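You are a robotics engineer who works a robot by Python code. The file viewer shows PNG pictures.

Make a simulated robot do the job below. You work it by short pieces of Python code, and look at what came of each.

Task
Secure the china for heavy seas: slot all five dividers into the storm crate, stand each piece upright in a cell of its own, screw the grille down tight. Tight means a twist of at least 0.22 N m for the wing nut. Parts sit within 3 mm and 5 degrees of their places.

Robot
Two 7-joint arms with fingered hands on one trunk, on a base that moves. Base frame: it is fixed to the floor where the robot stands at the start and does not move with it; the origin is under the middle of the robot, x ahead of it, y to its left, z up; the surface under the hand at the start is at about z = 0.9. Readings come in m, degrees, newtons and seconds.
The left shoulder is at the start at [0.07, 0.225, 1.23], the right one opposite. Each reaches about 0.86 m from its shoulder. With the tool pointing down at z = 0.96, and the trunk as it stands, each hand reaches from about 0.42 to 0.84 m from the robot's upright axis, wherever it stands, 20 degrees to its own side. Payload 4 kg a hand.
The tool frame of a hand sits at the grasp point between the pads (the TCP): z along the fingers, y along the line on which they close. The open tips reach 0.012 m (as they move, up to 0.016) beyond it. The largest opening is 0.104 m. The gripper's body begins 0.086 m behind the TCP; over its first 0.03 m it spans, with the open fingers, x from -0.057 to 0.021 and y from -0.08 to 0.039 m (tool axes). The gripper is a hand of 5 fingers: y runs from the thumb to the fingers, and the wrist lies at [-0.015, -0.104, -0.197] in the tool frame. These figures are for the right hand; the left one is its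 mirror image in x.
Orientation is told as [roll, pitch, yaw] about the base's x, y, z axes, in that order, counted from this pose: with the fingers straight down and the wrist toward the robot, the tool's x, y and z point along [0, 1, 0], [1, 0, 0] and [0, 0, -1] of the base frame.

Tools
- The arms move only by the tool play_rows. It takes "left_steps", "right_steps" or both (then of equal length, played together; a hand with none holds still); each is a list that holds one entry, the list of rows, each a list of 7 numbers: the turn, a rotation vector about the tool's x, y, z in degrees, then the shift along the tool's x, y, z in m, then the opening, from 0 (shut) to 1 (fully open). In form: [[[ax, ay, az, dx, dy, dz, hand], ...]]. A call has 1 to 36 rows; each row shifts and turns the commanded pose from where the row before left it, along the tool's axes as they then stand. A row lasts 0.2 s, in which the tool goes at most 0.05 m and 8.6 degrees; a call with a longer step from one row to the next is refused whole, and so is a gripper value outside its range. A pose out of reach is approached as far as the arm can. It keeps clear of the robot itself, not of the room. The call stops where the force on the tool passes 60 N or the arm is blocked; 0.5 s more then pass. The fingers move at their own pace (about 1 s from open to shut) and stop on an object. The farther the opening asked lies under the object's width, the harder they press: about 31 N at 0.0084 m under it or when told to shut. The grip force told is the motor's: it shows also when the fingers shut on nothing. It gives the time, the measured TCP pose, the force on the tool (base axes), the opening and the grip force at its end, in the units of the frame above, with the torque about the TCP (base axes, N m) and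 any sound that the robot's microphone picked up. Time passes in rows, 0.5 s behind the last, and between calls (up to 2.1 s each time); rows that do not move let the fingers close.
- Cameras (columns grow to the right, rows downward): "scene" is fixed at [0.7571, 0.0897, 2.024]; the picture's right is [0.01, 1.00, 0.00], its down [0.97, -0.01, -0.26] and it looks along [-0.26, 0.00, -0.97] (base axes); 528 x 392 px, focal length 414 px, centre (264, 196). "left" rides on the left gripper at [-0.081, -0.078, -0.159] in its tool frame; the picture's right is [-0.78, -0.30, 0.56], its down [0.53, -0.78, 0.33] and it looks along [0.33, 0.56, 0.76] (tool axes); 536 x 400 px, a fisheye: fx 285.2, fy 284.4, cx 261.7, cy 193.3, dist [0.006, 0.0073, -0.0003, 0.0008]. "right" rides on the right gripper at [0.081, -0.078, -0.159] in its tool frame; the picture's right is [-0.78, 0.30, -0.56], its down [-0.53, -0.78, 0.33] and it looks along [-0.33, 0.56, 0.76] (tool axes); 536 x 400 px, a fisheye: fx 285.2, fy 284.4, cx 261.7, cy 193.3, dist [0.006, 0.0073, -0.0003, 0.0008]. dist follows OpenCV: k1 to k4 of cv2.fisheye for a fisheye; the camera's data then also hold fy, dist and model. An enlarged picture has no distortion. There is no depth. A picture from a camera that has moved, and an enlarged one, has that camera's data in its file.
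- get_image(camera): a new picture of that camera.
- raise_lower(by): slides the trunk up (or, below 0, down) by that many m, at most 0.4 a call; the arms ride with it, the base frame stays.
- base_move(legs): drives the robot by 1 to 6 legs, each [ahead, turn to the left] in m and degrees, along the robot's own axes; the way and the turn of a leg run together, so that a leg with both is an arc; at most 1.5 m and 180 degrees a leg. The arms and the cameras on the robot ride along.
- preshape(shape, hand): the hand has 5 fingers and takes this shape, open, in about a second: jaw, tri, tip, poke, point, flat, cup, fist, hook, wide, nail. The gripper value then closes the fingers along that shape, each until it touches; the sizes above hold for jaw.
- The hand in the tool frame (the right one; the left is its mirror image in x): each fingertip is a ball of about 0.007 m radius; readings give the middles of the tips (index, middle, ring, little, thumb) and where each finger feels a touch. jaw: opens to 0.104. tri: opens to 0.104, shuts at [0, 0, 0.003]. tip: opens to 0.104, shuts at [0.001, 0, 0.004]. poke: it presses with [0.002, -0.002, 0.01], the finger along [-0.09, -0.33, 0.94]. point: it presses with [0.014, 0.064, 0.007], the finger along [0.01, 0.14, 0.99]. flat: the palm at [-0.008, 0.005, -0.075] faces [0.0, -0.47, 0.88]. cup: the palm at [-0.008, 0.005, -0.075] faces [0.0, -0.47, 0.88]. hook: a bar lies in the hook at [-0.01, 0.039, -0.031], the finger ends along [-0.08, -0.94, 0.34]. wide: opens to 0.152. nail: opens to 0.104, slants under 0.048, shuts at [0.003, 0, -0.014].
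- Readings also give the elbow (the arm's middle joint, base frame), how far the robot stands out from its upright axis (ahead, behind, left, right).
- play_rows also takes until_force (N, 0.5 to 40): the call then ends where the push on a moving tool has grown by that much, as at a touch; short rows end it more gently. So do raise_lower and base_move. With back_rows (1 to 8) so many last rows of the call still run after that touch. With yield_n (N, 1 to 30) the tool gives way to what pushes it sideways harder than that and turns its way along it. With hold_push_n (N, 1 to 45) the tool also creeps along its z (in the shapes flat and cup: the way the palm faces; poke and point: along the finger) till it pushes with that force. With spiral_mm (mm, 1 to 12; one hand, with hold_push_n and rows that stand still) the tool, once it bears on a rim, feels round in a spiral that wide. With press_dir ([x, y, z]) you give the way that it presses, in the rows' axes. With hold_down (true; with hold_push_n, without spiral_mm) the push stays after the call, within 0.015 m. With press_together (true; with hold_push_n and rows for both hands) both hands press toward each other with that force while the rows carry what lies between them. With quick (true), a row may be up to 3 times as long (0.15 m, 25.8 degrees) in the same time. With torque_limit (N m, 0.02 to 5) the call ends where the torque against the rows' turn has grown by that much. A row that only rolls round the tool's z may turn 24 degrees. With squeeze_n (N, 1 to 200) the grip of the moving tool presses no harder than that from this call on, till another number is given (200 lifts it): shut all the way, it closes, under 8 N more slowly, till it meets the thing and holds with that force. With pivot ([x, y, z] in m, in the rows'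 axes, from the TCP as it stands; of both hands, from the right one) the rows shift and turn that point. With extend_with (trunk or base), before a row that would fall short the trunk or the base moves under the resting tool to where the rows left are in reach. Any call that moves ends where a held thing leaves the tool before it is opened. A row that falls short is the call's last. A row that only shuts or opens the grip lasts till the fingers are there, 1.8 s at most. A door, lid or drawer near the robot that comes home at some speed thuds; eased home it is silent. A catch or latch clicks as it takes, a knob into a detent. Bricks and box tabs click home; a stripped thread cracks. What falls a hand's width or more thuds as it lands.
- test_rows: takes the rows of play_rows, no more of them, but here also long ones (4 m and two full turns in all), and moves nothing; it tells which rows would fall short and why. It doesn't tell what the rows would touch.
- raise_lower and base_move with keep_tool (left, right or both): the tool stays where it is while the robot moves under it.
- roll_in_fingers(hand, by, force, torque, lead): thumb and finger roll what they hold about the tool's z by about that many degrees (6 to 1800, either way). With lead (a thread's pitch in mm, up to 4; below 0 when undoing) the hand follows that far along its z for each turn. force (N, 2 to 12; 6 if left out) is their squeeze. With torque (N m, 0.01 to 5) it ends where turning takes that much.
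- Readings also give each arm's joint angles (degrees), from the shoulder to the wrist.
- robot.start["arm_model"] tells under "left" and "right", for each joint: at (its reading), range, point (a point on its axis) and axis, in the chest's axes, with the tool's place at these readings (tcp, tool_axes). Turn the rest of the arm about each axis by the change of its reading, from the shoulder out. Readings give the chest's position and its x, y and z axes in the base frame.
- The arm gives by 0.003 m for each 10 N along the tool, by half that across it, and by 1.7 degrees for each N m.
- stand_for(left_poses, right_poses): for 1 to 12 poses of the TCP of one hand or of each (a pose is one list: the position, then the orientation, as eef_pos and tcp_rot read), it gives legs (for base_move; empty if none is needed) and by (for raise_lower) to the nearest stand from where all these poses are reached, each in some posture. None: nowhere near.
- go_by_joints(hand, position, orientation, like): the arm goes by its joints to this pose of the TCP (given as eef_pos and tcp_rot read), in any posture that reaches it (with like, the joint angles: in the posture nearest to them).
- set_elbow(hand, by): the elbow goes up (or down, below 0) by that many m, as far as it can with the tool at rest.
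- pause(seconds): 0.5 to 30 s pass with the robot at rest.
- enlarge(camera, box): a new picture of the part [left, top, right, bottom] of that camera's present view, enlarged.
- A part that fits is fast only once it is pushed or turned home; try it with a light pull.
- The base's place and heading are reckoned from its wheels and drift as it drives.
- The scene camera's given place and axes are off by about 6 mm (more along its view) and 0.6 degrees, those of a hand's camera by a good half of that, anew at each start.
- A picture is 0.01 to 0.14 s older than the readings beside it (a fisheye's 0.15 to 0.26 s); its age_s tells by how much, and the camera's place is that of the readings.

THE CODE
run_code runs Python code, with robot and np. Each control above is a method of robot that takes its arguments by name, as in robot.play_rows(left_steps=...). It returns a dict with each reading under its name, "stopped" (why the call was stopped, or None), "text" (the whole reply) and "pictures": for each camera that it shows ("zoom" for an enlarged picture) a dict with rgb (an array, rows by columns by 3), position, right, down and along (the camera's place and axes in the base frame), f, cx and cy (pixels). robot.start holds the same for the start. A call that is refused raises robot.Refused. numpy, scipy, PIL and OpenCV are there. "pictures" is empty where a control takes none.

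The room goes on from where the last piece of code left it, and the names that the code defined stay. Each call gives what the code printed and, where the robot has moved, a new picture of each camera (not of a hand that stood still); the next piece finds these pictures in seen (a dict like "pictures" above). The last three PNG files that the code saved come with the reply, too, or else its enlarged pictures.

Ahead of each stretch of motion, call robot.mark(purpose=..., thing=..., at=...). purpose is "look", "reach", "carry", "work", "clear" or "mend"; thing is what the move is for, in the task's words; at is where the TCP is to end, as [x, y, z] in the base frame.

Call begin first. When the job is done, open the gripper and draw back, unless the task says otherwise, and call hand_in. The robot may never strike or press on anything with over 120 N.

Request:
begin()

```text
The code runs in /workdir/runs/start0.
time: 0.0
left_eef_pos: [0.4633, 0.3036, 1.1881]
left_tcp_rot: [0.0, 0.0, 0.0]
left_ft_force: [-0.6, -0.2, 0.4]
left_moment: [0.01, 0.0, -0.03]
left_width: 0.1037
left_grip_force: 0.1
left_shape: jaw
left_fingertips: [[-0.006, 0.0582, 0.0024], [0.0111, 0.0591, 0.004], [0.0283, 0.0592, 0.0005], [0.0428, 0.0562, -0.0196], [-0.0003, -0.0594, 0.0017]]
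left_joint angles: [64.4, 60.0, -24.6, 123.0, 70.3, -108.9, 43.1]
left_elbow: [0.2346, 0.5087, 1.1724]
right_eef_pos: [0.5424, -0.1598, 1.1801]
right_tcp_rot: [0.0, 0.0, 0.0]
right_ft_force: [-0.3, -0.3, 0.3]
right_moment: [-0.02, 0.01, -0.01]
right_width: 0.1035
right_grip_force: 0.1
right_shape: jaw
right_fingertips: [[0.0061, 0.0582, 0.0031], [-0.0106, 0.0592, 0.0039], [-0.0288, 0.0599, 0.0003], [-0.0431, 0.0574, -0.0189], [-0.0005, -0.0593, 0.0022]]
right_joint angles: [87.5, 40.5, -59.0, 110.0, -116.7, 101.9, -121.5]
right_elbow: [0.3325, -0.4276, 1.229]
trunk travel left (down, up): [-0.725, 0.215]
robot x, y, heading: [0.0024, 0.0039, 0.0]
stands out: [0.619, 0.27, 0.588, 0.502]
chest position: [-0.0008, 0.0011, 1.2292]
chest axes: [[1.0, 0.0, -0.0002], [0.0, 1.0, -0.0001], [0.0002, 0.0001, 1.0]]
at 0 s; pictures: scene, right, left
```

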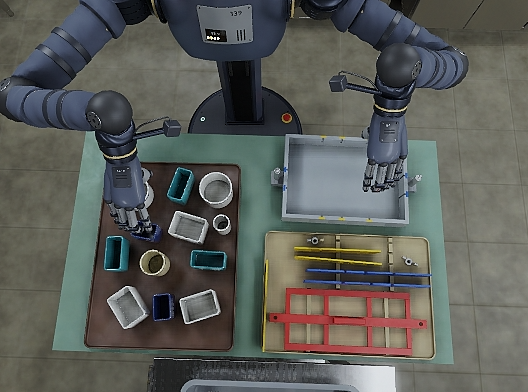

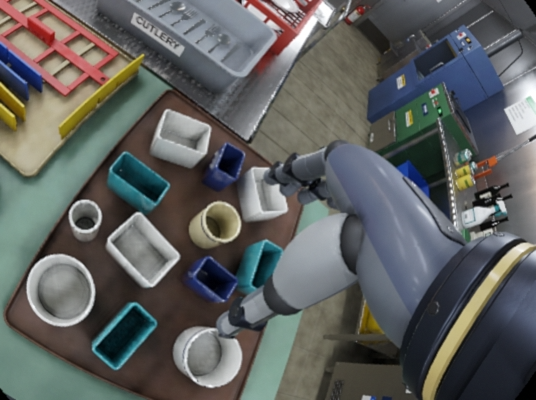

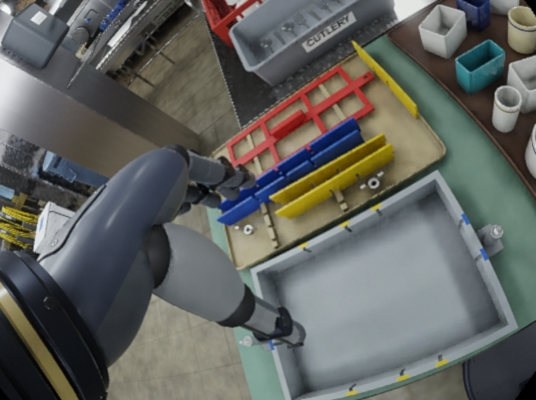

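```python
print(robot.start.keys())
for k,v in robot.start['pictures'].items():
    print(k, {kk:(vv if kk!='rgb' else vv.shape) for kk,vv in v.items()})
print(robot.start['arm_model'])
z1=robot.enlarge(camera='scene', box=[255,120,445,240])
z2=robot.enlarge(camera='scene', box=[255,225,445,365])
z3=robot.enlarge(camera='scene', box=[75,150,255,360])
```

```text
dict_keys(['stopped', 'text', 'time', 'left_eef_pos', 'left_tcp_rot', 'left_ft_force', 'left_moment', 'left_width', 'left_grip_force', 'left_shape', 'left_fingertips', 'left_joint angles', 'left_elbow', 'right_eef_pos', 'right_tcp_rot', 'right_ft_force', 'right_moment', 'right_width', 'right_grip_force', 'right_shape', 'right_fingertips', 'right_joint angles', 'right_elbow', 'trunk travel left (down, up)', 'robot x, y, heading', 'stands out', 'chest position', 'chest axes', 'pictures', 'arm_model'])
scene {'position': array([0.7571, 0.0897, 2.024 ]), 'right': array([0.0085, 1.    , 0.    ]), 'down': array([ 0.9657, -0.0082, -0.2594]), 'along': array([-0.2594,  0.0022, -0.9658]), 'f': 414.0, 'cx': 264.0, 'cy': 196.0, 'age_s': 0.111, 'rgb': (392, 528, 3)}
right {'position': array([ 0.4651, -0.0785,  1.3378]), 'right': array([ 0.296 , -0.7761,  0.5569]), 'down': array([-0.7769, -0.5347, -0.3325]), 'along': array([ 0.5558, -0.3342, -0.7611]), 'f': 285.2, 'cx': 261.7, 'cy': 193.3, 'fy': 284.4, 'dist': array([ 0.006 ,  0.0073, -0.0003,  0.0008]), 'model': 'fisheye', 'age_s': 0.209, 'rgb': (400, 536, 3)}
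left {'position': array([0.385 , 0.2221, 1.3459]), 'right': array([-0.2972, -0.7765, -0.5556]), 'down': array([-0.7776,  0.5344, -0.3311]), 'along': array([ 0.5541,  0.3337, -0.7626]), 'f': 285.2, 'cx': 261.7, 'cy': 193.3, 'fy': 284.4, 'dist': array([ 0.006 ,  0.0073, -0.0003,  0.0008]), 'model': 'fisheye', 'age_s': 0.166, 'rgb': (400, 536, 3)}
{'left': {'at': [64.38, 60.04, -24.58, 122.99, 70.33, -108.89, 43.06], 'range': [[-66.0, 170.0], [-23.0, 147.0], [-147.0, 147.0], [2.0, 144.0], [-164.0, 164.0], [-115.0, 115.0], [-172.0, 172.0]], 'point': [[0.0698, 0.1549, 0.0001], [0.0698, 0.2249, 0.0001], [0.1144, 0.3107, -0.0213], [0.2327, 0.5067, -0.0578], [0.2835, 0.4549, 0.0127], [0.3588, 0.3187, 0.1549], [0.3919, 0.3187, 0.111]], 'axis': [[0.0, -1.0, -0.0001], [0.4322, -0.0001, 0.9018], [-0.4503, -0.8664, 0.2158], [0.5307, -0.4541, -0.7157], [-0.357, 0.6461, -0.6746], [-0.5452, -0.7306, -0.4111], [-0.602, 0.0, 0.7985]], 'slides': [False, False, False, False, False, False, False], 'tcp': [0.4633, 0.3037, -0.0423], 'tool_axes': [[0.0001, 1.0, 0.0001], [1.0, -0.0001, 0.0002], [0.0002, 0.0001, -1.0]]}, 'right': {'at': [87.48, 40.49, -59.03, 109.98, -116.73, 101.85, -121.47], 'range': [[-66.0, 170.0], [-23.0, 147.0], [-147.0, 147.0], [2.0, 144.0], [-164.0, 164.0], [-115.0, 115.0], [-172.0, 172.0]], 'point': [[0.0698, -0.1551, 0.0001], [0.0698, -0.2251, 0.0001], [0.145, -0.2894, -0.0032], [0.3321, -0.4263, -0.0011], [0.3785, -0.3513, 0.0484], [0.4385, -0.1753, 0.1478], [0.4716, -0.1753, 0.1039]], 'axis': [[0.0, -1.0, -0.0001], [-0.0437, 0.0001, -0.999], [0.7598, -0.6493, -0.0333], [-0.2963, -0.3914, 0.8712], [0.2843, 0.8347, 0.4717], [-0.6811, 0.5221, -0.5134], [0.602, 0.0001, -0.7985]], 'slides': [False, False, False, False, False, False, False], 'tcp': [0.5429, -0.1603, -0.0494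], 'tool_axes': [[0.0, 1.0, 0.0001], [1.0, 0.0, 0.0002], [0.0002, 0.0001, -1.0]]}}
at 0 s; pictures: 002_zoom.png, 003_zoom.png, 004_zoom.png
```

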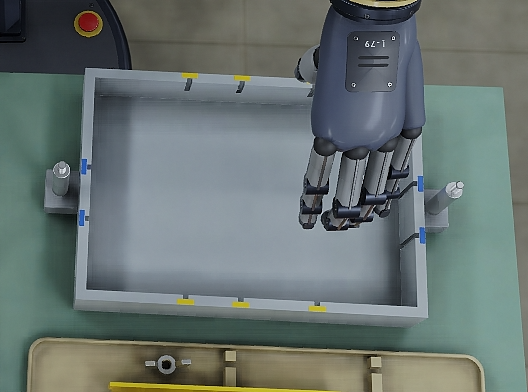

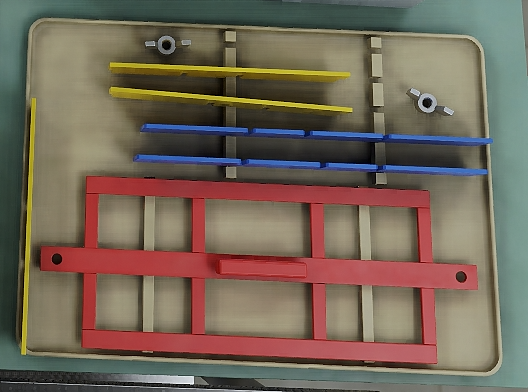

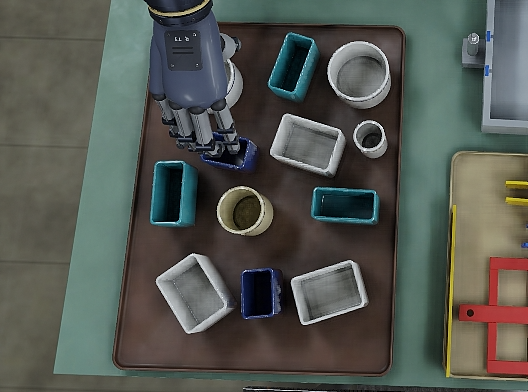

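```python
a=robot.enlarge(camera='left', box=[200,30,440,260])
b=robot.enlarge(camera='left', box=[230,160,530,400])
c=robot.enlarge(camera='right', box=[0,0,160,150])
```

```text
at 0 s; pictures: 005_zoom.png, 006_zoom.png, 007_zoom.png
```

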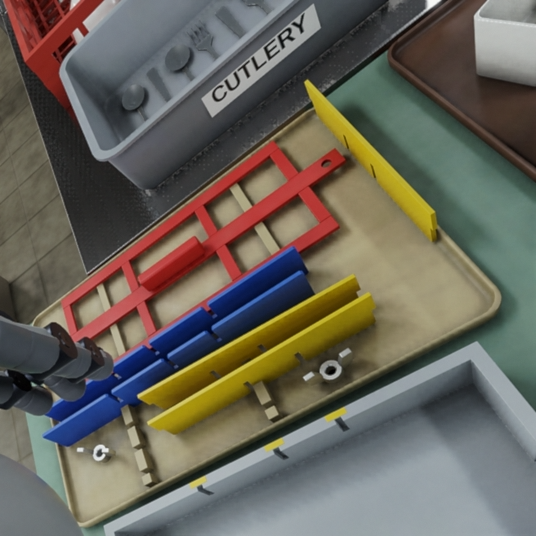

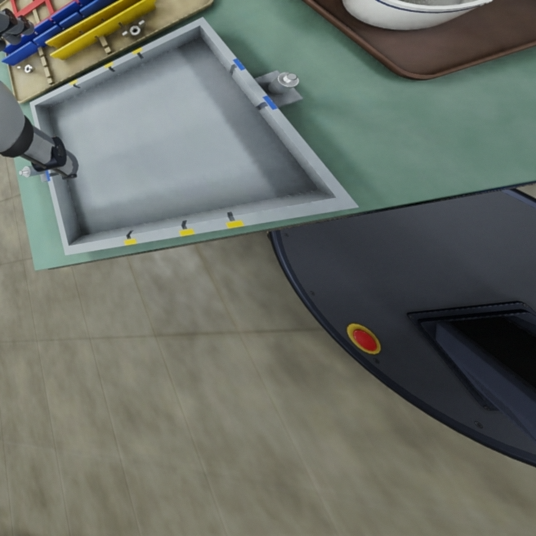

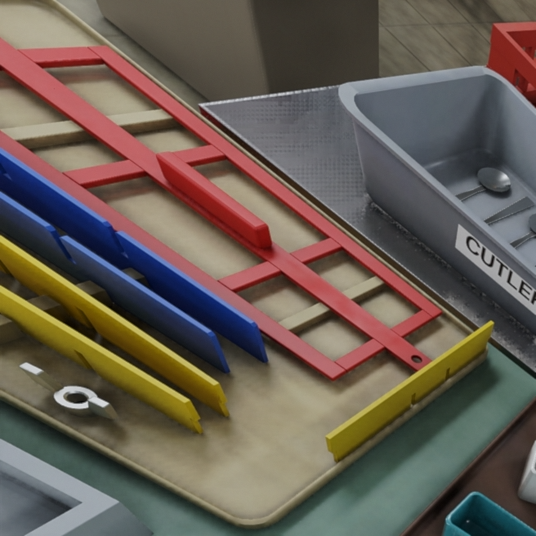

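```python
import numpy as np, cv2
from PIL import Image, ImageDraw
from scipy.spatial.transform import Rotation as Rot
from scipy.optimize import least_squares
np.set_printoptions(precision=4, suppress=True, linewidth=150)
def camR(p): return np.array([p['right'],p['down'],p['along']]).T
def ray(p,u,v):
    fy=p.get('fy',p['f'])
    x=(u-p['cx'])/p['f']; y=(v-p['cy'])/fy
    if p.get('model')=='fisheye':
        td=np.hypot(x,y); k=p['dist']; t=td
        for i in range(10):
            t=td/(1+k[0]*t**2+k[1]*t**4+k[2]*t**6+k[3]*t**8)
        s=np.sin(t)/max(td,1e-9); d=np.array([x*s,y*s,np.cos(t)])
    else: d=np.array([x,y,1.]); d/=np.linalg.norm(d)
    return np.array(p['position'],float), camR(p)@d
def proj(p,P):
    P=np.atleast_2d(np.array(P,float)); q=(P-p['position'])@camR(p)
    fy=p.get('fy',p['f'])
    if p.get('model')=='fisheye':
        r=np.hypot(q[:,0],q[:,1]); t=np.arctan2(r,q[:,2]); k=p['dist']
        td=t*(1+k[0]*t**2+k[1]*t**4+k[2]*t**6+k[3]*t**8); s=td/np.maximum(r,1e-9)
        return np.c_[p['cx']+p['f']*q[:,0]*s, p['cy']+fy*q[:,1]*s]
    return np.c_[p['cx']+p['f']*q[:,0]/q[:,2], p['cy']+fy*q[:,1]/q[:,2]]
def onz(p,u,v,z):
    o,d=ray(p,u,v); return o+d*(z-o[2])/d[2]
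def tri(obs):
    A=np.zeros((3,3)); b=np.zeros(3); L=[]
    for p,u,v in obs:
        o,d=ray(p,u,v); M=np.eye(3)-np.outer(d,d); A+=M; b+=M@o; L.append((o,M))
    X=np.linalg.solve(A,b)
    return X,[round(float(np.linalg.norm(M@(X-o))),4) for o,M in L]
def zoom(cam,box): return robot.enlarge(camera=cam,box=box)['pictures']['zoom']
def save(p,name,scale=2,grid=50):
    im=Image.fromarray(np.array(p['rgb']).astype(np.uint8)); im=im.resize((im.width*scale,im.height*scale),Image.BICUBIC)
    if grid:
        d=ImageDraw.Draw(im)
        for x in range(0,p['rgb'].shape[1],grid):
            d.line([(x*scale+scale/2,0),(x*scale+scale/2,8)],fill=(255,255,0)); d.text((x*scale+3,8),str(x),fill=(255,255,0))
        for y in range(0,p['rgb'].shape[0],grid):
            d.line([(0,y*scale+scale/2),(8,y*scale+scale/2)],fill=(255,255,0)); d.text((10,y*scale-4),str(y),fill=(255,255,0))
    im.save(name)
for z in (z1,z2,z3,a,b,c):
    p=z['pictures']['zoom']; print({k:(v if k!='rgb' else v.shape) for k,v in p.items()})
S0=robot.start['pictures']
e1=zoom('right',[50,45,150,145]); save(e1,'e1.png')
e2=zoom('left',[340,30,430,130]); save(e2,'e2.png')
e3=zoom('scene',[250,250,350,360]); save(e3,'e3.png')
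```

```text
{'position': array([0.7571, 0.0897, 2.024 ]), 'right': array([0.0085, 1.    , 0.    ]), 'down': array([ 0.9657, -0.0082, -0.2594]), 'along': array([-0.2594,  0.0022, -0.9658]), 'f': 1150.4, 'cx': 25.0, 'cy': 240.5, 'age_s': 0.111, 'rgb': (392, 528, 3)}
{'position': array([0.7571, 0.0897, 2.024 ]), 'right': array([0.0085, 1.    , 0.    ]), 'down': array([ 0.9657, -0.0082, -0.2594]), 'along': array([-0.2594,  0.0022, -0.9658]), 'f': 1150.4, 'cx': 25.0, 'cy': -79.1, 'age_s': 0.111, 'rgb': (392, 528, 3)}
{'position': array([0.7571, 0.0897, 2.024 ]), 'right': array([0.0085, 1.    , 0.    ]), 'down': array([ 0.9657, -0.0082, -0.2594]), 'along': array([-0.2594,  0.0022, -0.9658]), 'f': 772.7, 'cx': 448.8, 'cy': 85.9, 'age_s': 0.111, 'rgb': (392, 528, 3)}
{'position': array([0.385 , 0.2221, 1.3459]), 'right': array([-0.2972, -0.7765, -0.5556]), 'down': array([-0.7776,  0.5344, -0.3311]), 'along': array([ 0.5541,  0.3337, -0.7626]), 'f': 499.7, 'cx': 123.4, 'cy': 388.3, 'age_s': 0.166, 'rgb': (536, 536, 3)}
{'position': array([0.385 , 0.2221, 1.3459]), 'right': array([-0.2972, -0.7765, -0.5556]), 'down': array([-0.7776,  0.5344, -0.3311]), 'along': array([ 0.5541,  0.3337, -0.7626]), 'f': 231.8, 'cx': 38.7, 'cy': 38.7, 'age_s': 0.166, 'rgb': (536, 536, 3)}
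{'position': array([ 0.4651, -0.0785,  1.3378]), 'right': array([ 0.296 , -0.7761,  0.5569]), 'down': array([-0.7769, -0.5347, -0.3325]), 'along': array([ 0.5558, -0.3342, -0.7611]), 'f': 418.3, 'cx': 692.8, 'cy': 558.0, 'age_s': 0.209, 'rgb': (536, 536, 3)}
at 0 s; pictures: e1.png, e2.png, e3.png
```

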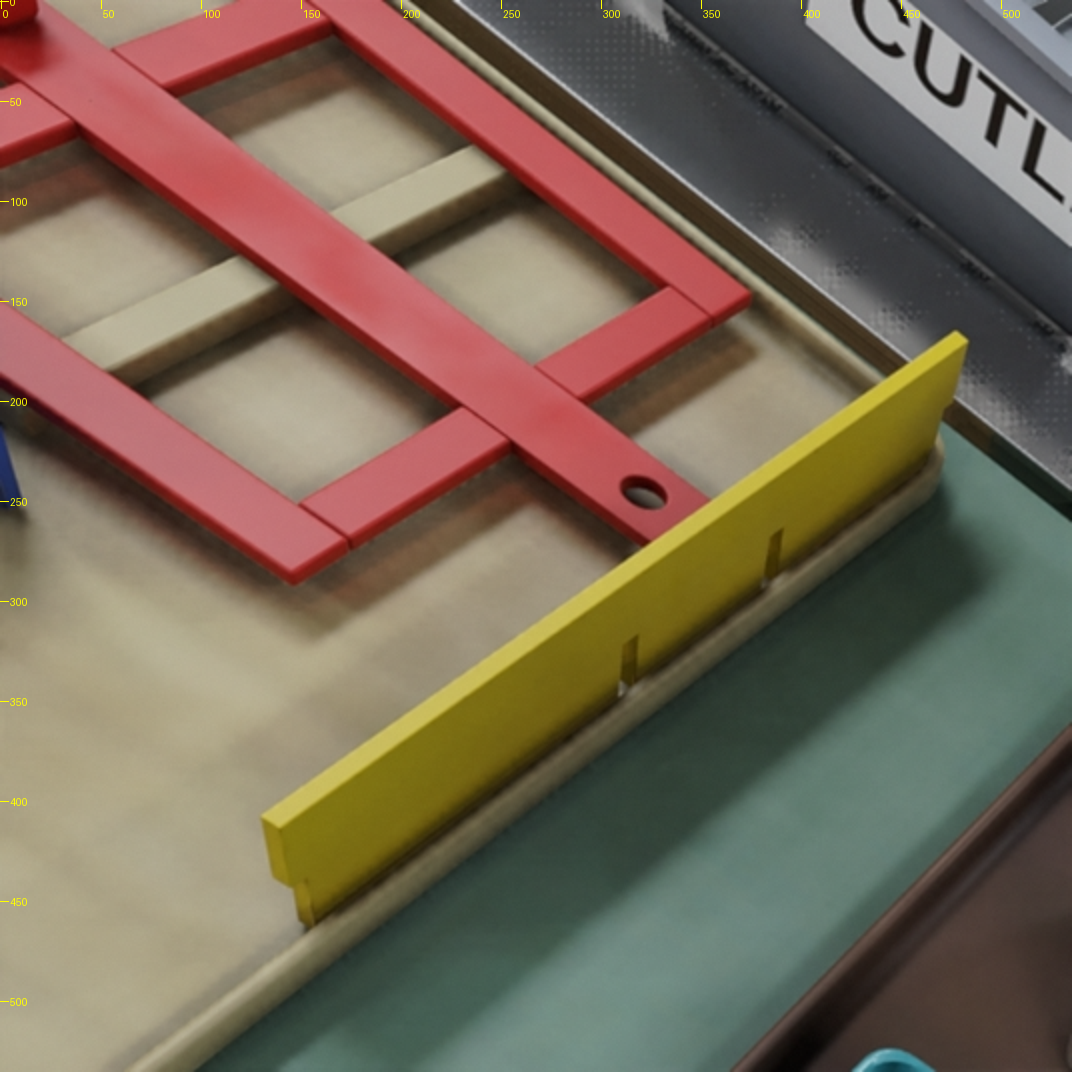

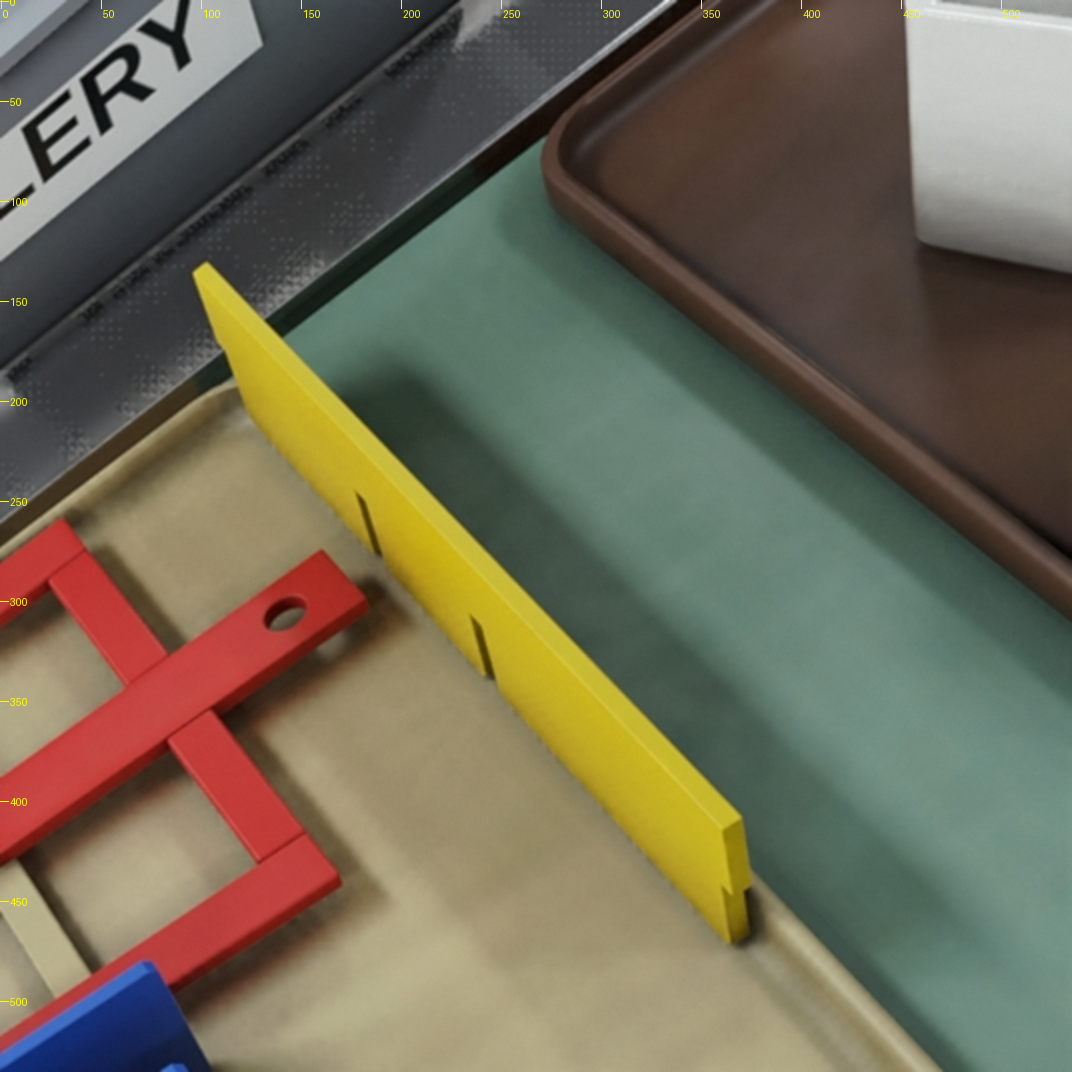

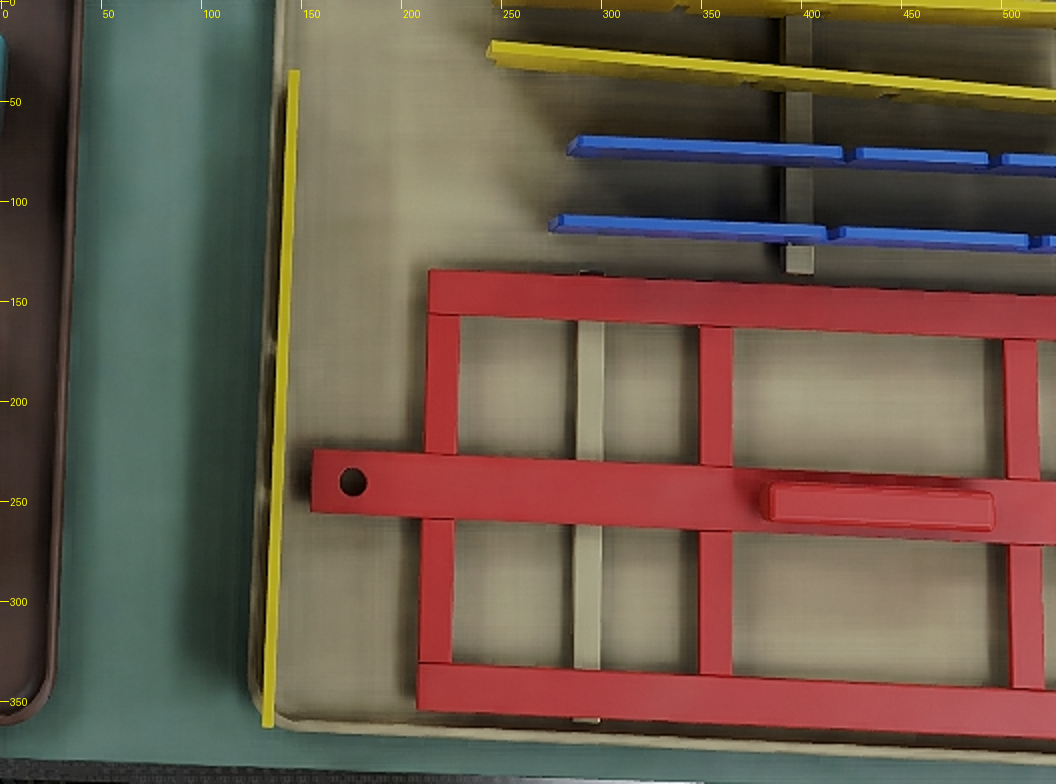

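```python
import time
def mosaic_scene(x0,y0,x1,y1,S=6):
    bw,bh=528/S,392/S
    W=int((x1-x0)*S);H=int((y1-y0)*S)
    out=np.zeros((H,W,3),np.uint8)
    base=dict(S0['scene']); f=414.0*S
    P=dict(position=base['position'],right=base['right'],down=base['down'],along=base['along'],f=f,cx=(264-x0)*S,cy=(196-y0)*S)
    y=y0
    while y<y1:
        x=x0
        while x<x1:
            bx=[int(min(x,528-88)),int(min(y,392-65))]; bx+= [bx[0]+88,bx[1]+65]
            p=zoom('scene',bx)
            s=f/p['f']
            M=np.array([[s,0,P['cx']-s*p['cx']],[0,s,P['cy']-s*p['cy']]])
            im=cv2.warpAffine(np.array(p['rgb']).astype(np.uint8),M,(W,H),flags=cv2.INTER_LINEAR)
            m=cv2.warpAffine(np.ones(p['rgb'].shape[:2],np.float32),M,(W,H))>0.999
            out[m]=im[m]
            x+=86
        y+=63
    P['rgb']=out
    return P
t=time.time()
MS=mosaic_scene(80,120,450,370)
print(time.time()-t, MS['rgb'].shape)
def crop(p,box,name=None,scale=1,grid=50):
    x0,y0,x1,y1=[int(v) for v in box]
    im=Image.fromarray(np.array(p['rgb']).astype(np.uint8)).crop((x0,y0,x1,y1)); im=im.resize((int(im.width*scale),int(im.height*scale)),Image.BICUBIC)
    d=ImageDraw.Draw(im)
    if grid:
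        for x in range((x0//grid+1)*grid,x1,grid):
            X=(x-x0+.5)*scale; d.line([(X,0),(X,8)],fill=(255,255,0)); d.text((X+2,8),str(x),fill=(255,255,0))
        for y in range((y0//grid+1)*grid,y1,grid):
            Y=(y-y0+.5)*scale; d.line([(0,Y),(8,Y)],fill=(255,255,0)); d.text((10,Y-4),str(y),fill=(255,255,0))
    if name: im.save(name)
    return im
crop(MS,[1100,50,2150,680],'m1.png')
crop(MS,[1080,650,2180,1470],'m2.png')
crop(MS,[0,230,1000,1420],'m3.png')
```

```text
16.613944053649902 (1500, 2220, 3)
at 0 s; pictures: m1.png, m2.png, m3.png
```

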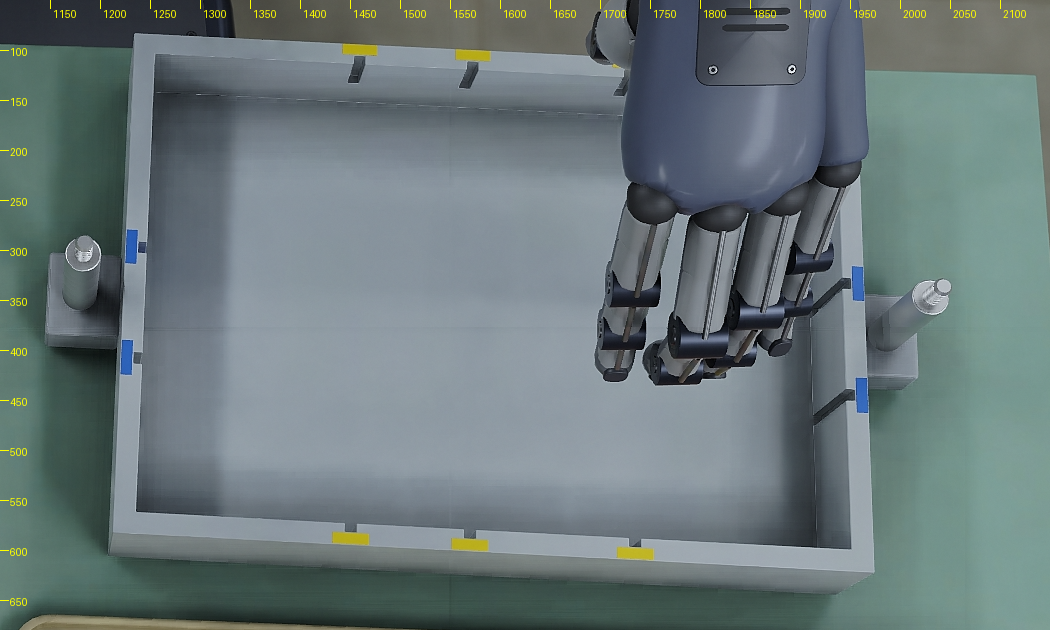

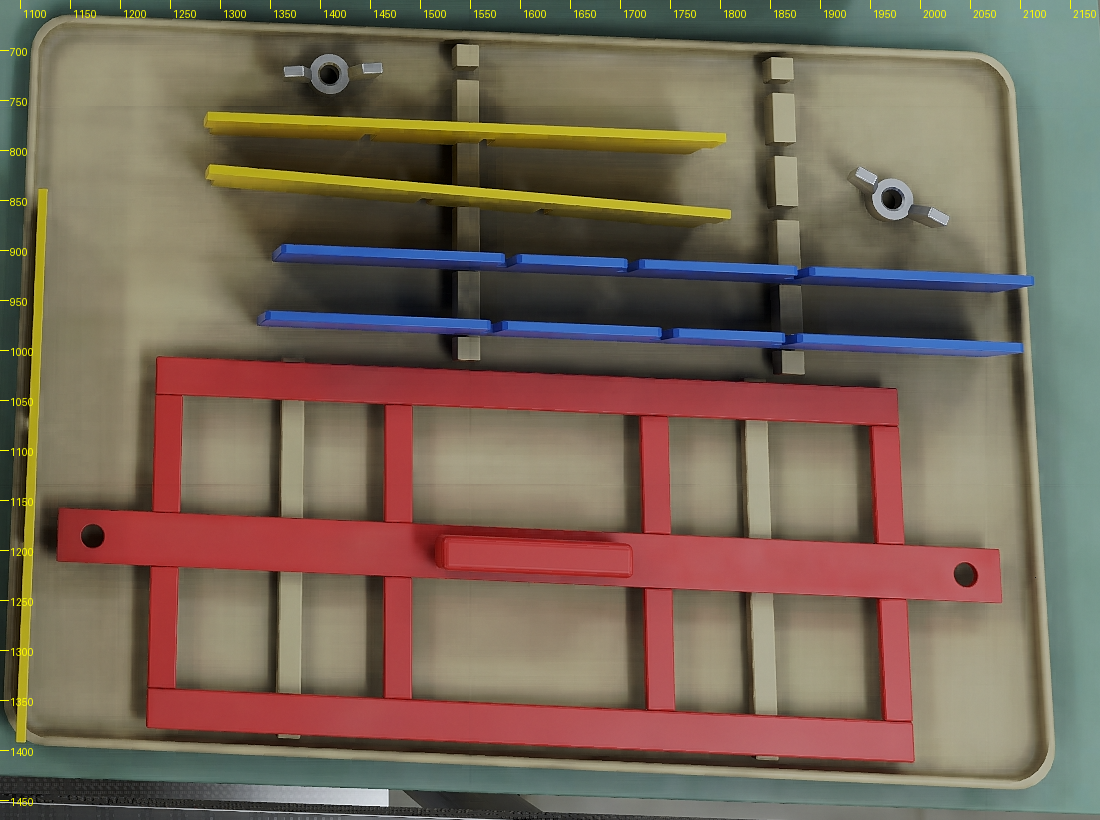

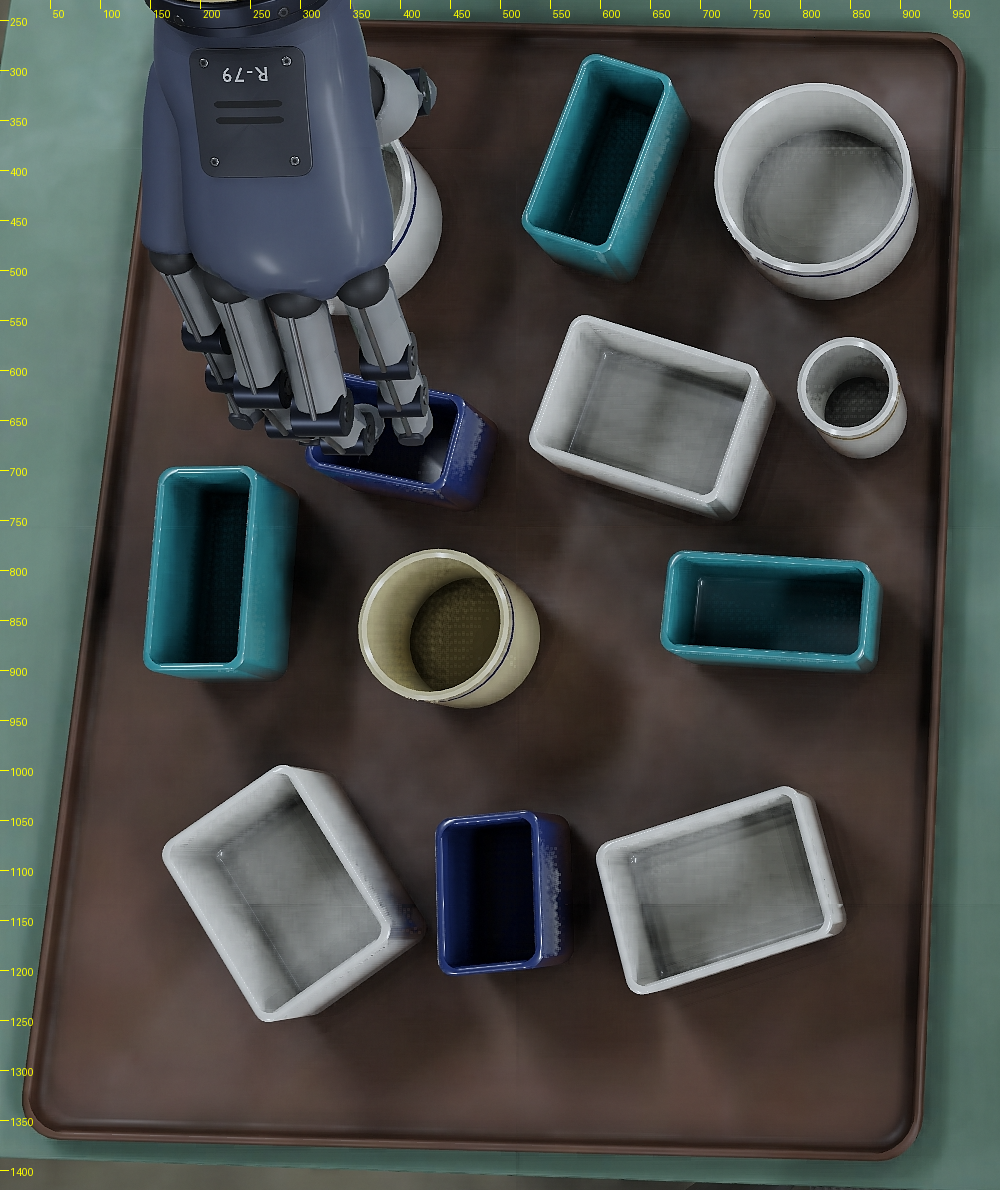

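```python
def curpic(cam): 
    return robot.get_image(camera=cam)['pictures'][cam]
def grab(cam,pts,tile=None,base=None):
    """zoom tiles that cover the given 3D points"""
    if base is None: base=curpic(cam)
    H,W=base['rgb'].shape[:2]
    uv=proj(base,pts); ok=(uv[:,0]>=0)&(uv[:,0]<W)&(uv[:,1]>=0)&(uv[:,1]<H); uv=uv[ok]
    tw,th=(88,65) if cam=='scene' else (tile or 90,tile or 90)
    x0,y0=uv.min(0)
    keys=sorted(set((int((u-x0)//(tw-6)),int((v-y0)//(th-6))) for u,v in uv))
    T=[]
    for i,j in keys:
        x=int(np.clip(x0-3+i*(tw-6),0,W-tw)); y=int(np.clip(y0-3+j*(th-6),0,H-th))
        T.append(zoom(cam,[x,y,x+tw,y+th]))
    return T
def ortho(T,xr,yr,z,res=0.0004):
    xs=np.arange(xr[0],xr[1],res); ys=np.arange(yr[0],yr[1],res)
    X,Y=np.meshgrid(xs,ys,indexing='ij'); P=np.c_[X.ravel(),Y.ravel(),np.full(X.size,z)]
    out=np.zeros(X.shape+(3,),np.uint8); best=np.full(X.shape,-1e9,np.float32)
    for p in T:
        uv=proj(p,P).reshape(X.shape+(2,)).astype(np.float32); H,W=p['rgb'].shape[:2]
        m=np.minimum(np.minimum(uv[...,0],W-1-uv[...,0]),np.minimum(uv[...,1],H-1-uv[...,1]))
        front=((P-p['position'])@np.array(p['along'])>0).reshape(X.shape)
        sel=(m>0)&(m>best)&front
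        im=cv2.remap(np.array(p['rgb']).astype(np.uint8),uv[...,0],uv[...,1],cv2.INTER_LINEAR)
        out[sel]=im[sel]; best[sel]=m[sel]
    C=np.array(T[0]['position'],float); h=C[2]-z; f=h/res
    return dict(position=C,right=np.array([0,1.,0]),down=np.array([1.,0,0]),along=np.array([0,0,-1.]),f=f,cx=(C[1]-yr[0])/res,cy=(C[0]-xr[0])/res,rgb=out,xr=xr,yr=yr,z=z,res=res)
def gridpts(xr,yr,zs,step=0.01):
    return np.array([[x,y,z] for x in np.arange(xr[0],xr[1]+step,step) for y in np.arange(yr[0],yr[1]+step,step) for z in zs])
print(onz(MS,1135+0,1360,0.9), onz(MS,1236,85,0.96), onz(MS,1973,622,0.96), onz(MS,50,1360,0.9), onz(MS,960,270,0.9),onz(MS,2130,1430,.9))
t=time.time()
TL0=grab('left',gridpts((0.28,0.86),(-0.1,0.55),[0.9,0.97]),base=S0['left']); print(len(TL0),time.time()-t)
TR0=grab('right',gridpts((0.28,0.86),(-0.4,0.5),[0.9,0.97]),base=S0['right']); print(len(TR0),time.time()-t)
OL=ortho(TL0,(0.26,0.9),(0.03,0.58),0.93,0.0005); OR=ortho(TR0,(0.26,0.9),(-0.42,0.5),0.93,0.0006)
crop(OL,[0,0,1100,1280],'ol.png'); crop(OR,[0,0,1533,1066],'or.png')
```

```text
[0.8548 0.1021 0.9   ] [0.2944 0.1546 0.96  ] [0.5494 0.4701 0.96  ] [ 0.8509 -0.361   0.9   ] [0.3625 0.0242 0.9   ] [0.8864 0.5235 0.9   ]
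24 34.00700044631958
19 59.84328770637512
at 0 s; pictures: ol.png, or.png
```

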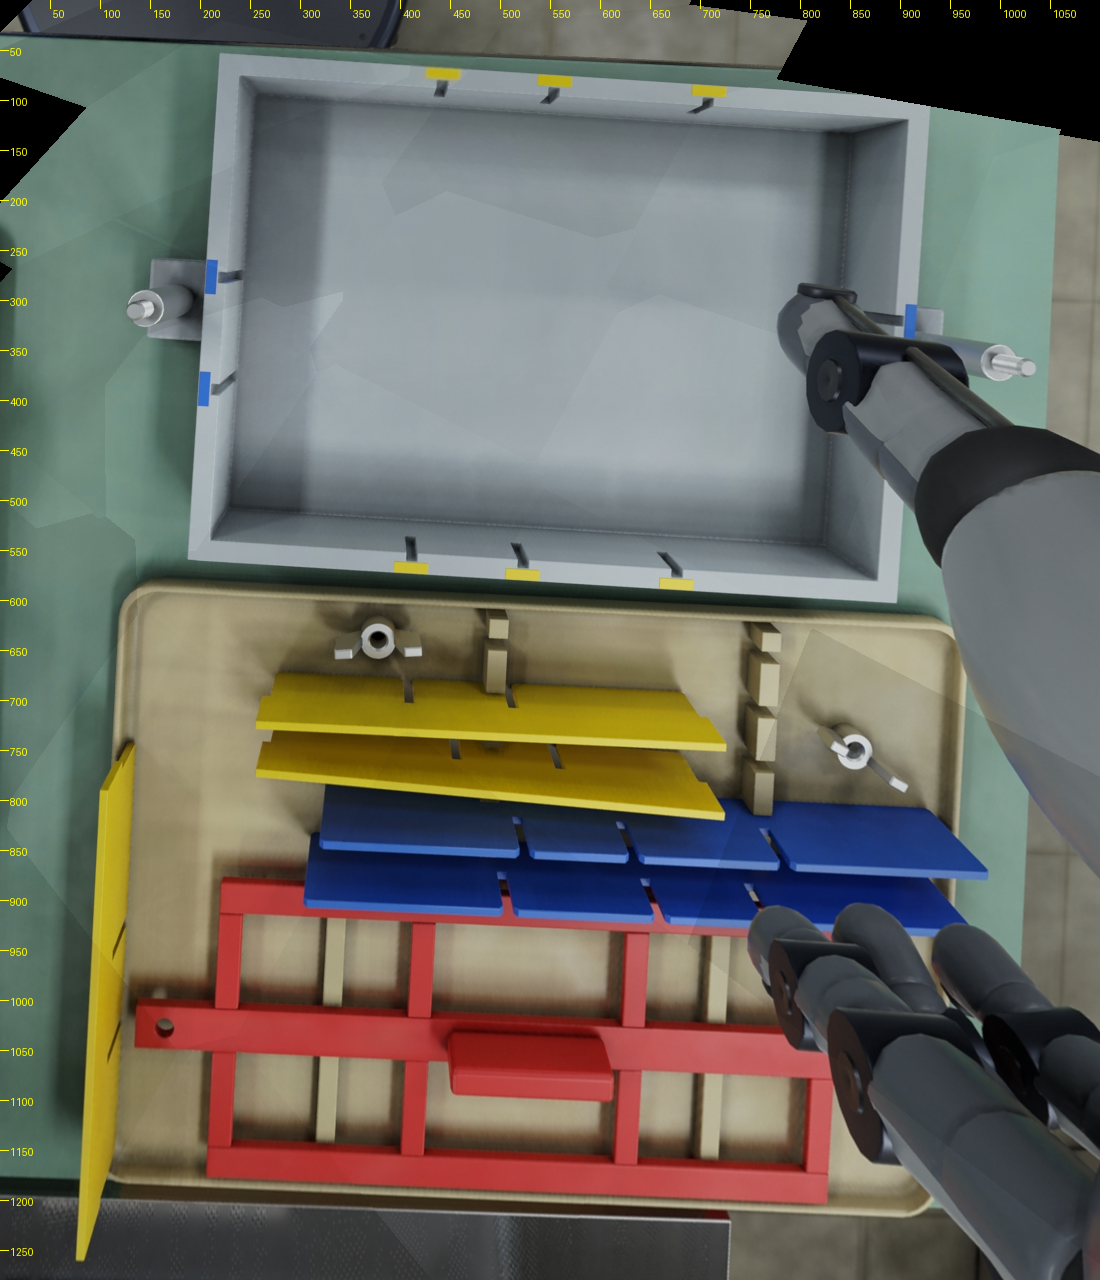

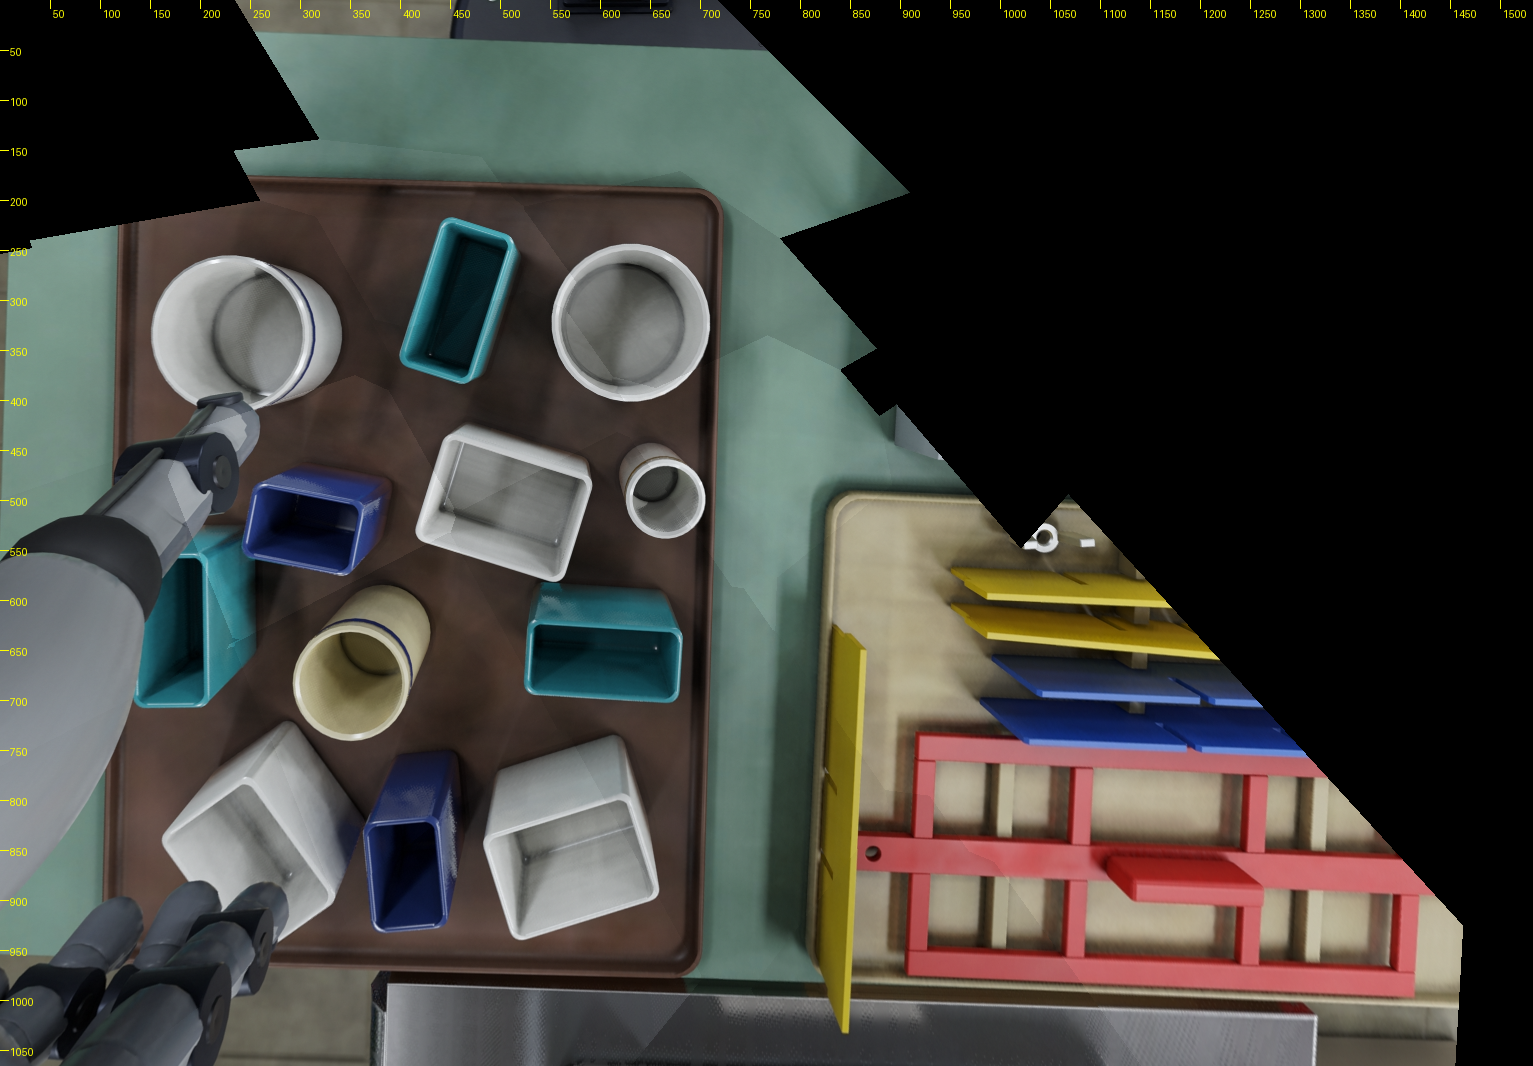

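```python
F={
'crA':[(MS,1235,84),(OL,220,54)],'crD':[(MS,1212,583),(OL,188,559)],'crC':[(MS,1974,622),(OL,897,602)],
'crAi':[(MS,1255,105),(OL,240,76)],'crDi':[(MS,1237,562),(OL,211,539)],'crCi':[(MS,1951,599),(OL,877,580)],
'floorA':[(MS,1254,143),(OL,255,94)],
'floorC':[(MS,1917,598),(OL,824,546)],
'studR':[(MS,1184,294),(OL,134,310)],'studL':[(MS,2043,337),(OL,1028,368)],
'shR':[(MS,1183,304),(OL,145,309)],'shL':[(MS,2033,346),(OL,998,363)],
'holeR':[(MS,1172,1186),(OL,164,1027),(OR,873,853)],
'grA':[(MS,1237,1007),(OL,222,879),(OR,918,733)],
'grD':[(MS,1227,1376),(OL,207,1175),(OR,906,974)],
'grC':[(MS,1993,1411),(OL,827,1204),(OR,1413,996)],
'y3near':[(MS,1123,839),(OL,104,790),(OR,862,650)],
'y3far':[(MS,1101,1391),(OL,80,1261),(OR,846,1033)],
'y1r':[(MS,1288,766),(OL,257,724),(OR,987,596)],'y1l':[(MS,1805,787),(OL,726,747)],
'y2r':[(MS,1289,819),(OL,257,772),(OR,987,636)],'y2l':[(MS,1810,864),(OL,724,816)],
'b1r':[(MS,1363,898),(OL,322,846),(OR,1040,694)],'b1l':[(MS,2112,930),(OL,987,875)],
'b2r':[(MS,1345,964),(OL,306,903),(OR,1028,742)],
'nut1':[(MS,1409,724),(OL,378,641),(OR,1043,538)],'nut2':[(MS,1973,849),(OL,855,751)],
'bowl1':[(MS,814,409),(OR,631,322)],'egg':[(MS,847,614),(OR,665,498)],'mug':[(MS,434,855),(OR,351,684)],
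'teal1':[(MS,598,380),(OR,457,300)],'teal2':[(MS,765,832),(OR,603,661)],'blue2':[(MS,486,1122),(OR,406,876)],'wh1':[(MS,646,647),(OR,503,508)],'wh3':[(MS,718,1119),(OR,571,866)],
}
for k,v in F.items():
    X,r=tri(v); print(k,X,r)
```

```text
crA [0.3005 0.1515 0.9797] [0.0023, 0.0023]
crD [0.5285 0.1354 0.9636] [0.0037, 0.0037]
crC [0.5501 0.4687 0.9534] [0.0043, 0.0043]
crAi [0.3098 0.1602 0.9774] [0.0026, 0.0026]
crDi [0.5192 0.1462 0.9639] [0.0039, 0.0039]
crCi [0.5397 0.4595 0.9532] [0.0045, 0.0045]
floorA [0.3107 0.1613 0.9361] [0.0037, 0.0037]
floorC [0.5338 0.4522 0.9241] [0.0066, 0.0066]
studR [0.4111 0.1243 1.0114] [0.0034, 0.0034]
studL [0.433  0.4978 0.9942] [0.0035, 0.0035]
shR [0.4114 0.1246 0.9978] [0.003, 0.003]
shL [0.4326 0.4985 0.9778] [0.0047, 0.0047]
holeR [0.7832 0.1126 0.9174] [0.006, 0.0039, 0.003]
grA [0.7092 0.1419 0.9152] [0.0063, 0.0038, 0.0031]
grD [0.8603 0.1343 0.9158] [0.0062, 0.0041, 0.0035]
grC [0.8791 0.4565 0.9112] [0.0061, 0.0049, 0.0034]
y3near [0.6403 0.0923 0.951 ] [0.0066, 0.0031, 0.0039]
y3far [0.8616 0.082  0.9511] [0.0056, 0.0041, 0.0032]
y1r [0.61   0.1646 0.9489] [0.0064, 0.0032, 0.0036]
y1l [0.6205 0.3889 0.9515] [0.0045, 0.0045]
y2r [0.6329 0.1645 0.949 ] [0.0063, 0.0031, 0.0036]
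y2l [0.6534 0.3881 0.9515] [0.0046, 0.0046]
b1r [0.667  0.1953 0.9491] [0.0062, 0.0033, 0.0037]
b1l [0.683  0.5153 0.9487] [0.0048, 0.0048]
b2r [0.6942 0.1874 0.9496] [0.0054, 0.0029, 0.0032]
nut1 [0.5872 0.2222 0.9124] [0.0067, 0.0036, 0.0036]
nut2 [0.6445 0.4715 0.9143] [0.0047, 0.0047]
bowl1 [ 0.451  -0.0405  0.9578] [0.0045, 0.0045]
egg [ 0.5466 -0.0231  0.9727] [0.0046, 0.0046]
mug [ 0.6463 -0.1919  0.9775] [0.0022, 0.0022]
teal1 [ 0.4423 -0.1329  0.9838] [0.0041, 0.0041]
teal2 [ 0.638  -0.0565  0.9666] [0.0038, 0.0038]
blue2 [ 0.7545 -0.1654  0.969 ] [0.0016, 0.0016]
wh1 [ 0.5564 -0.1115  0.96  ] [0.0039, 0.0039]
wh3 [ 0.7549 -0.0738  0.9604] [0.0038, 0.0038]
at 0 s; pictures: none, as the robot has not moved
```

```python
R0=np.array([[0,1,0],[1,0,0],[0,0,-1.]]).T
def rpy2R(rpy): return Rot.from_euler('xyz',rpy,degrees=True).as_matrix()@R0
def R2rpy(R): return Rot.from_matrix(R@R0.T).as_euler('xyz',degrees=True)
def tcp(r,h): return np.array(r[h+'_eef_pos'],float), rpy2R(r[h+'_tcp_rot'])
def tipsw(r,h):
    p,R=tcp(r,h); return p+np.array(r[h+'_fingertips'])@R.T
ST=robot.start
def overlay_balls(p,pts,rad=0.007,scale=2):
    im=Image.fromarray(np.array(p['rgb']).astype(np.uint8)); im=im.resize((im.width*scale,im.height*scale),Image.BICUBIC); d=ImageDraw.Draw(im)
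    for P in pts:
        v=P-p['position']; v/=np.linalg.norm(v); a=np.cross(v,[0,0.3,1.]); a/=np.linalg.norm(a); b=np.cross(v,a)
        c=np.array([P+rad*(a*np.cos(t)+b*np.sin(t)) for t in np.linspace(0,2*np.pi,24)])
        for u,w in (proj(p,c)+.5)*scale: d.ellipse([u-1,w-1,u+1,w+1],fill=(255,0,255))
    return im
ims=[]
FT={}
for h in ('left','right'):
    W=tipsw(ST,h); uv=proj(S0[h],W); print(h,uv)
    for nm,c in (('f',uv[:3].mean(0)),('t',uv[4])):
        p=zoom(h,[int(c[0]-45),int(c[1]-45),int(c[0]+45),int(c[1]+45)]); FT[h,nm]=p
        ims.append(overlay_balls(p,W,scale=1))
out=Image.new('RGB',(1072,1072))
for i,im in enumerate(ims): out.paste(im,((i%2)*536,(i//2)*536))
out.save('tips.png')
im=overlay_balls(MS,np.r_[tipsw(ST,'left'),tipsw(ST,'right')],scale=2)
o=Image.new('RGB',(1400,900)); o.paste(im.crop((3280,80,3980,980)),(0,0)); o.paste(im.crop((260,520,960,1420)),(700,0)); o.save('tips2.png')
```

```text
left [[248.695  177.0639]
 [233.5194 188.6439]
 [215.4902 198.334 ]
 [186.5651 202.8326]
 [294.6492 327.5434]]
right [[273.1023 178.5225]
 [288.618  189.3773]
 [307.8322 199.1181]
 [335.9051 203.3372]
 [228.3336 329.6463]]
at 0 s; pictures: tips.png, tips2.png
```

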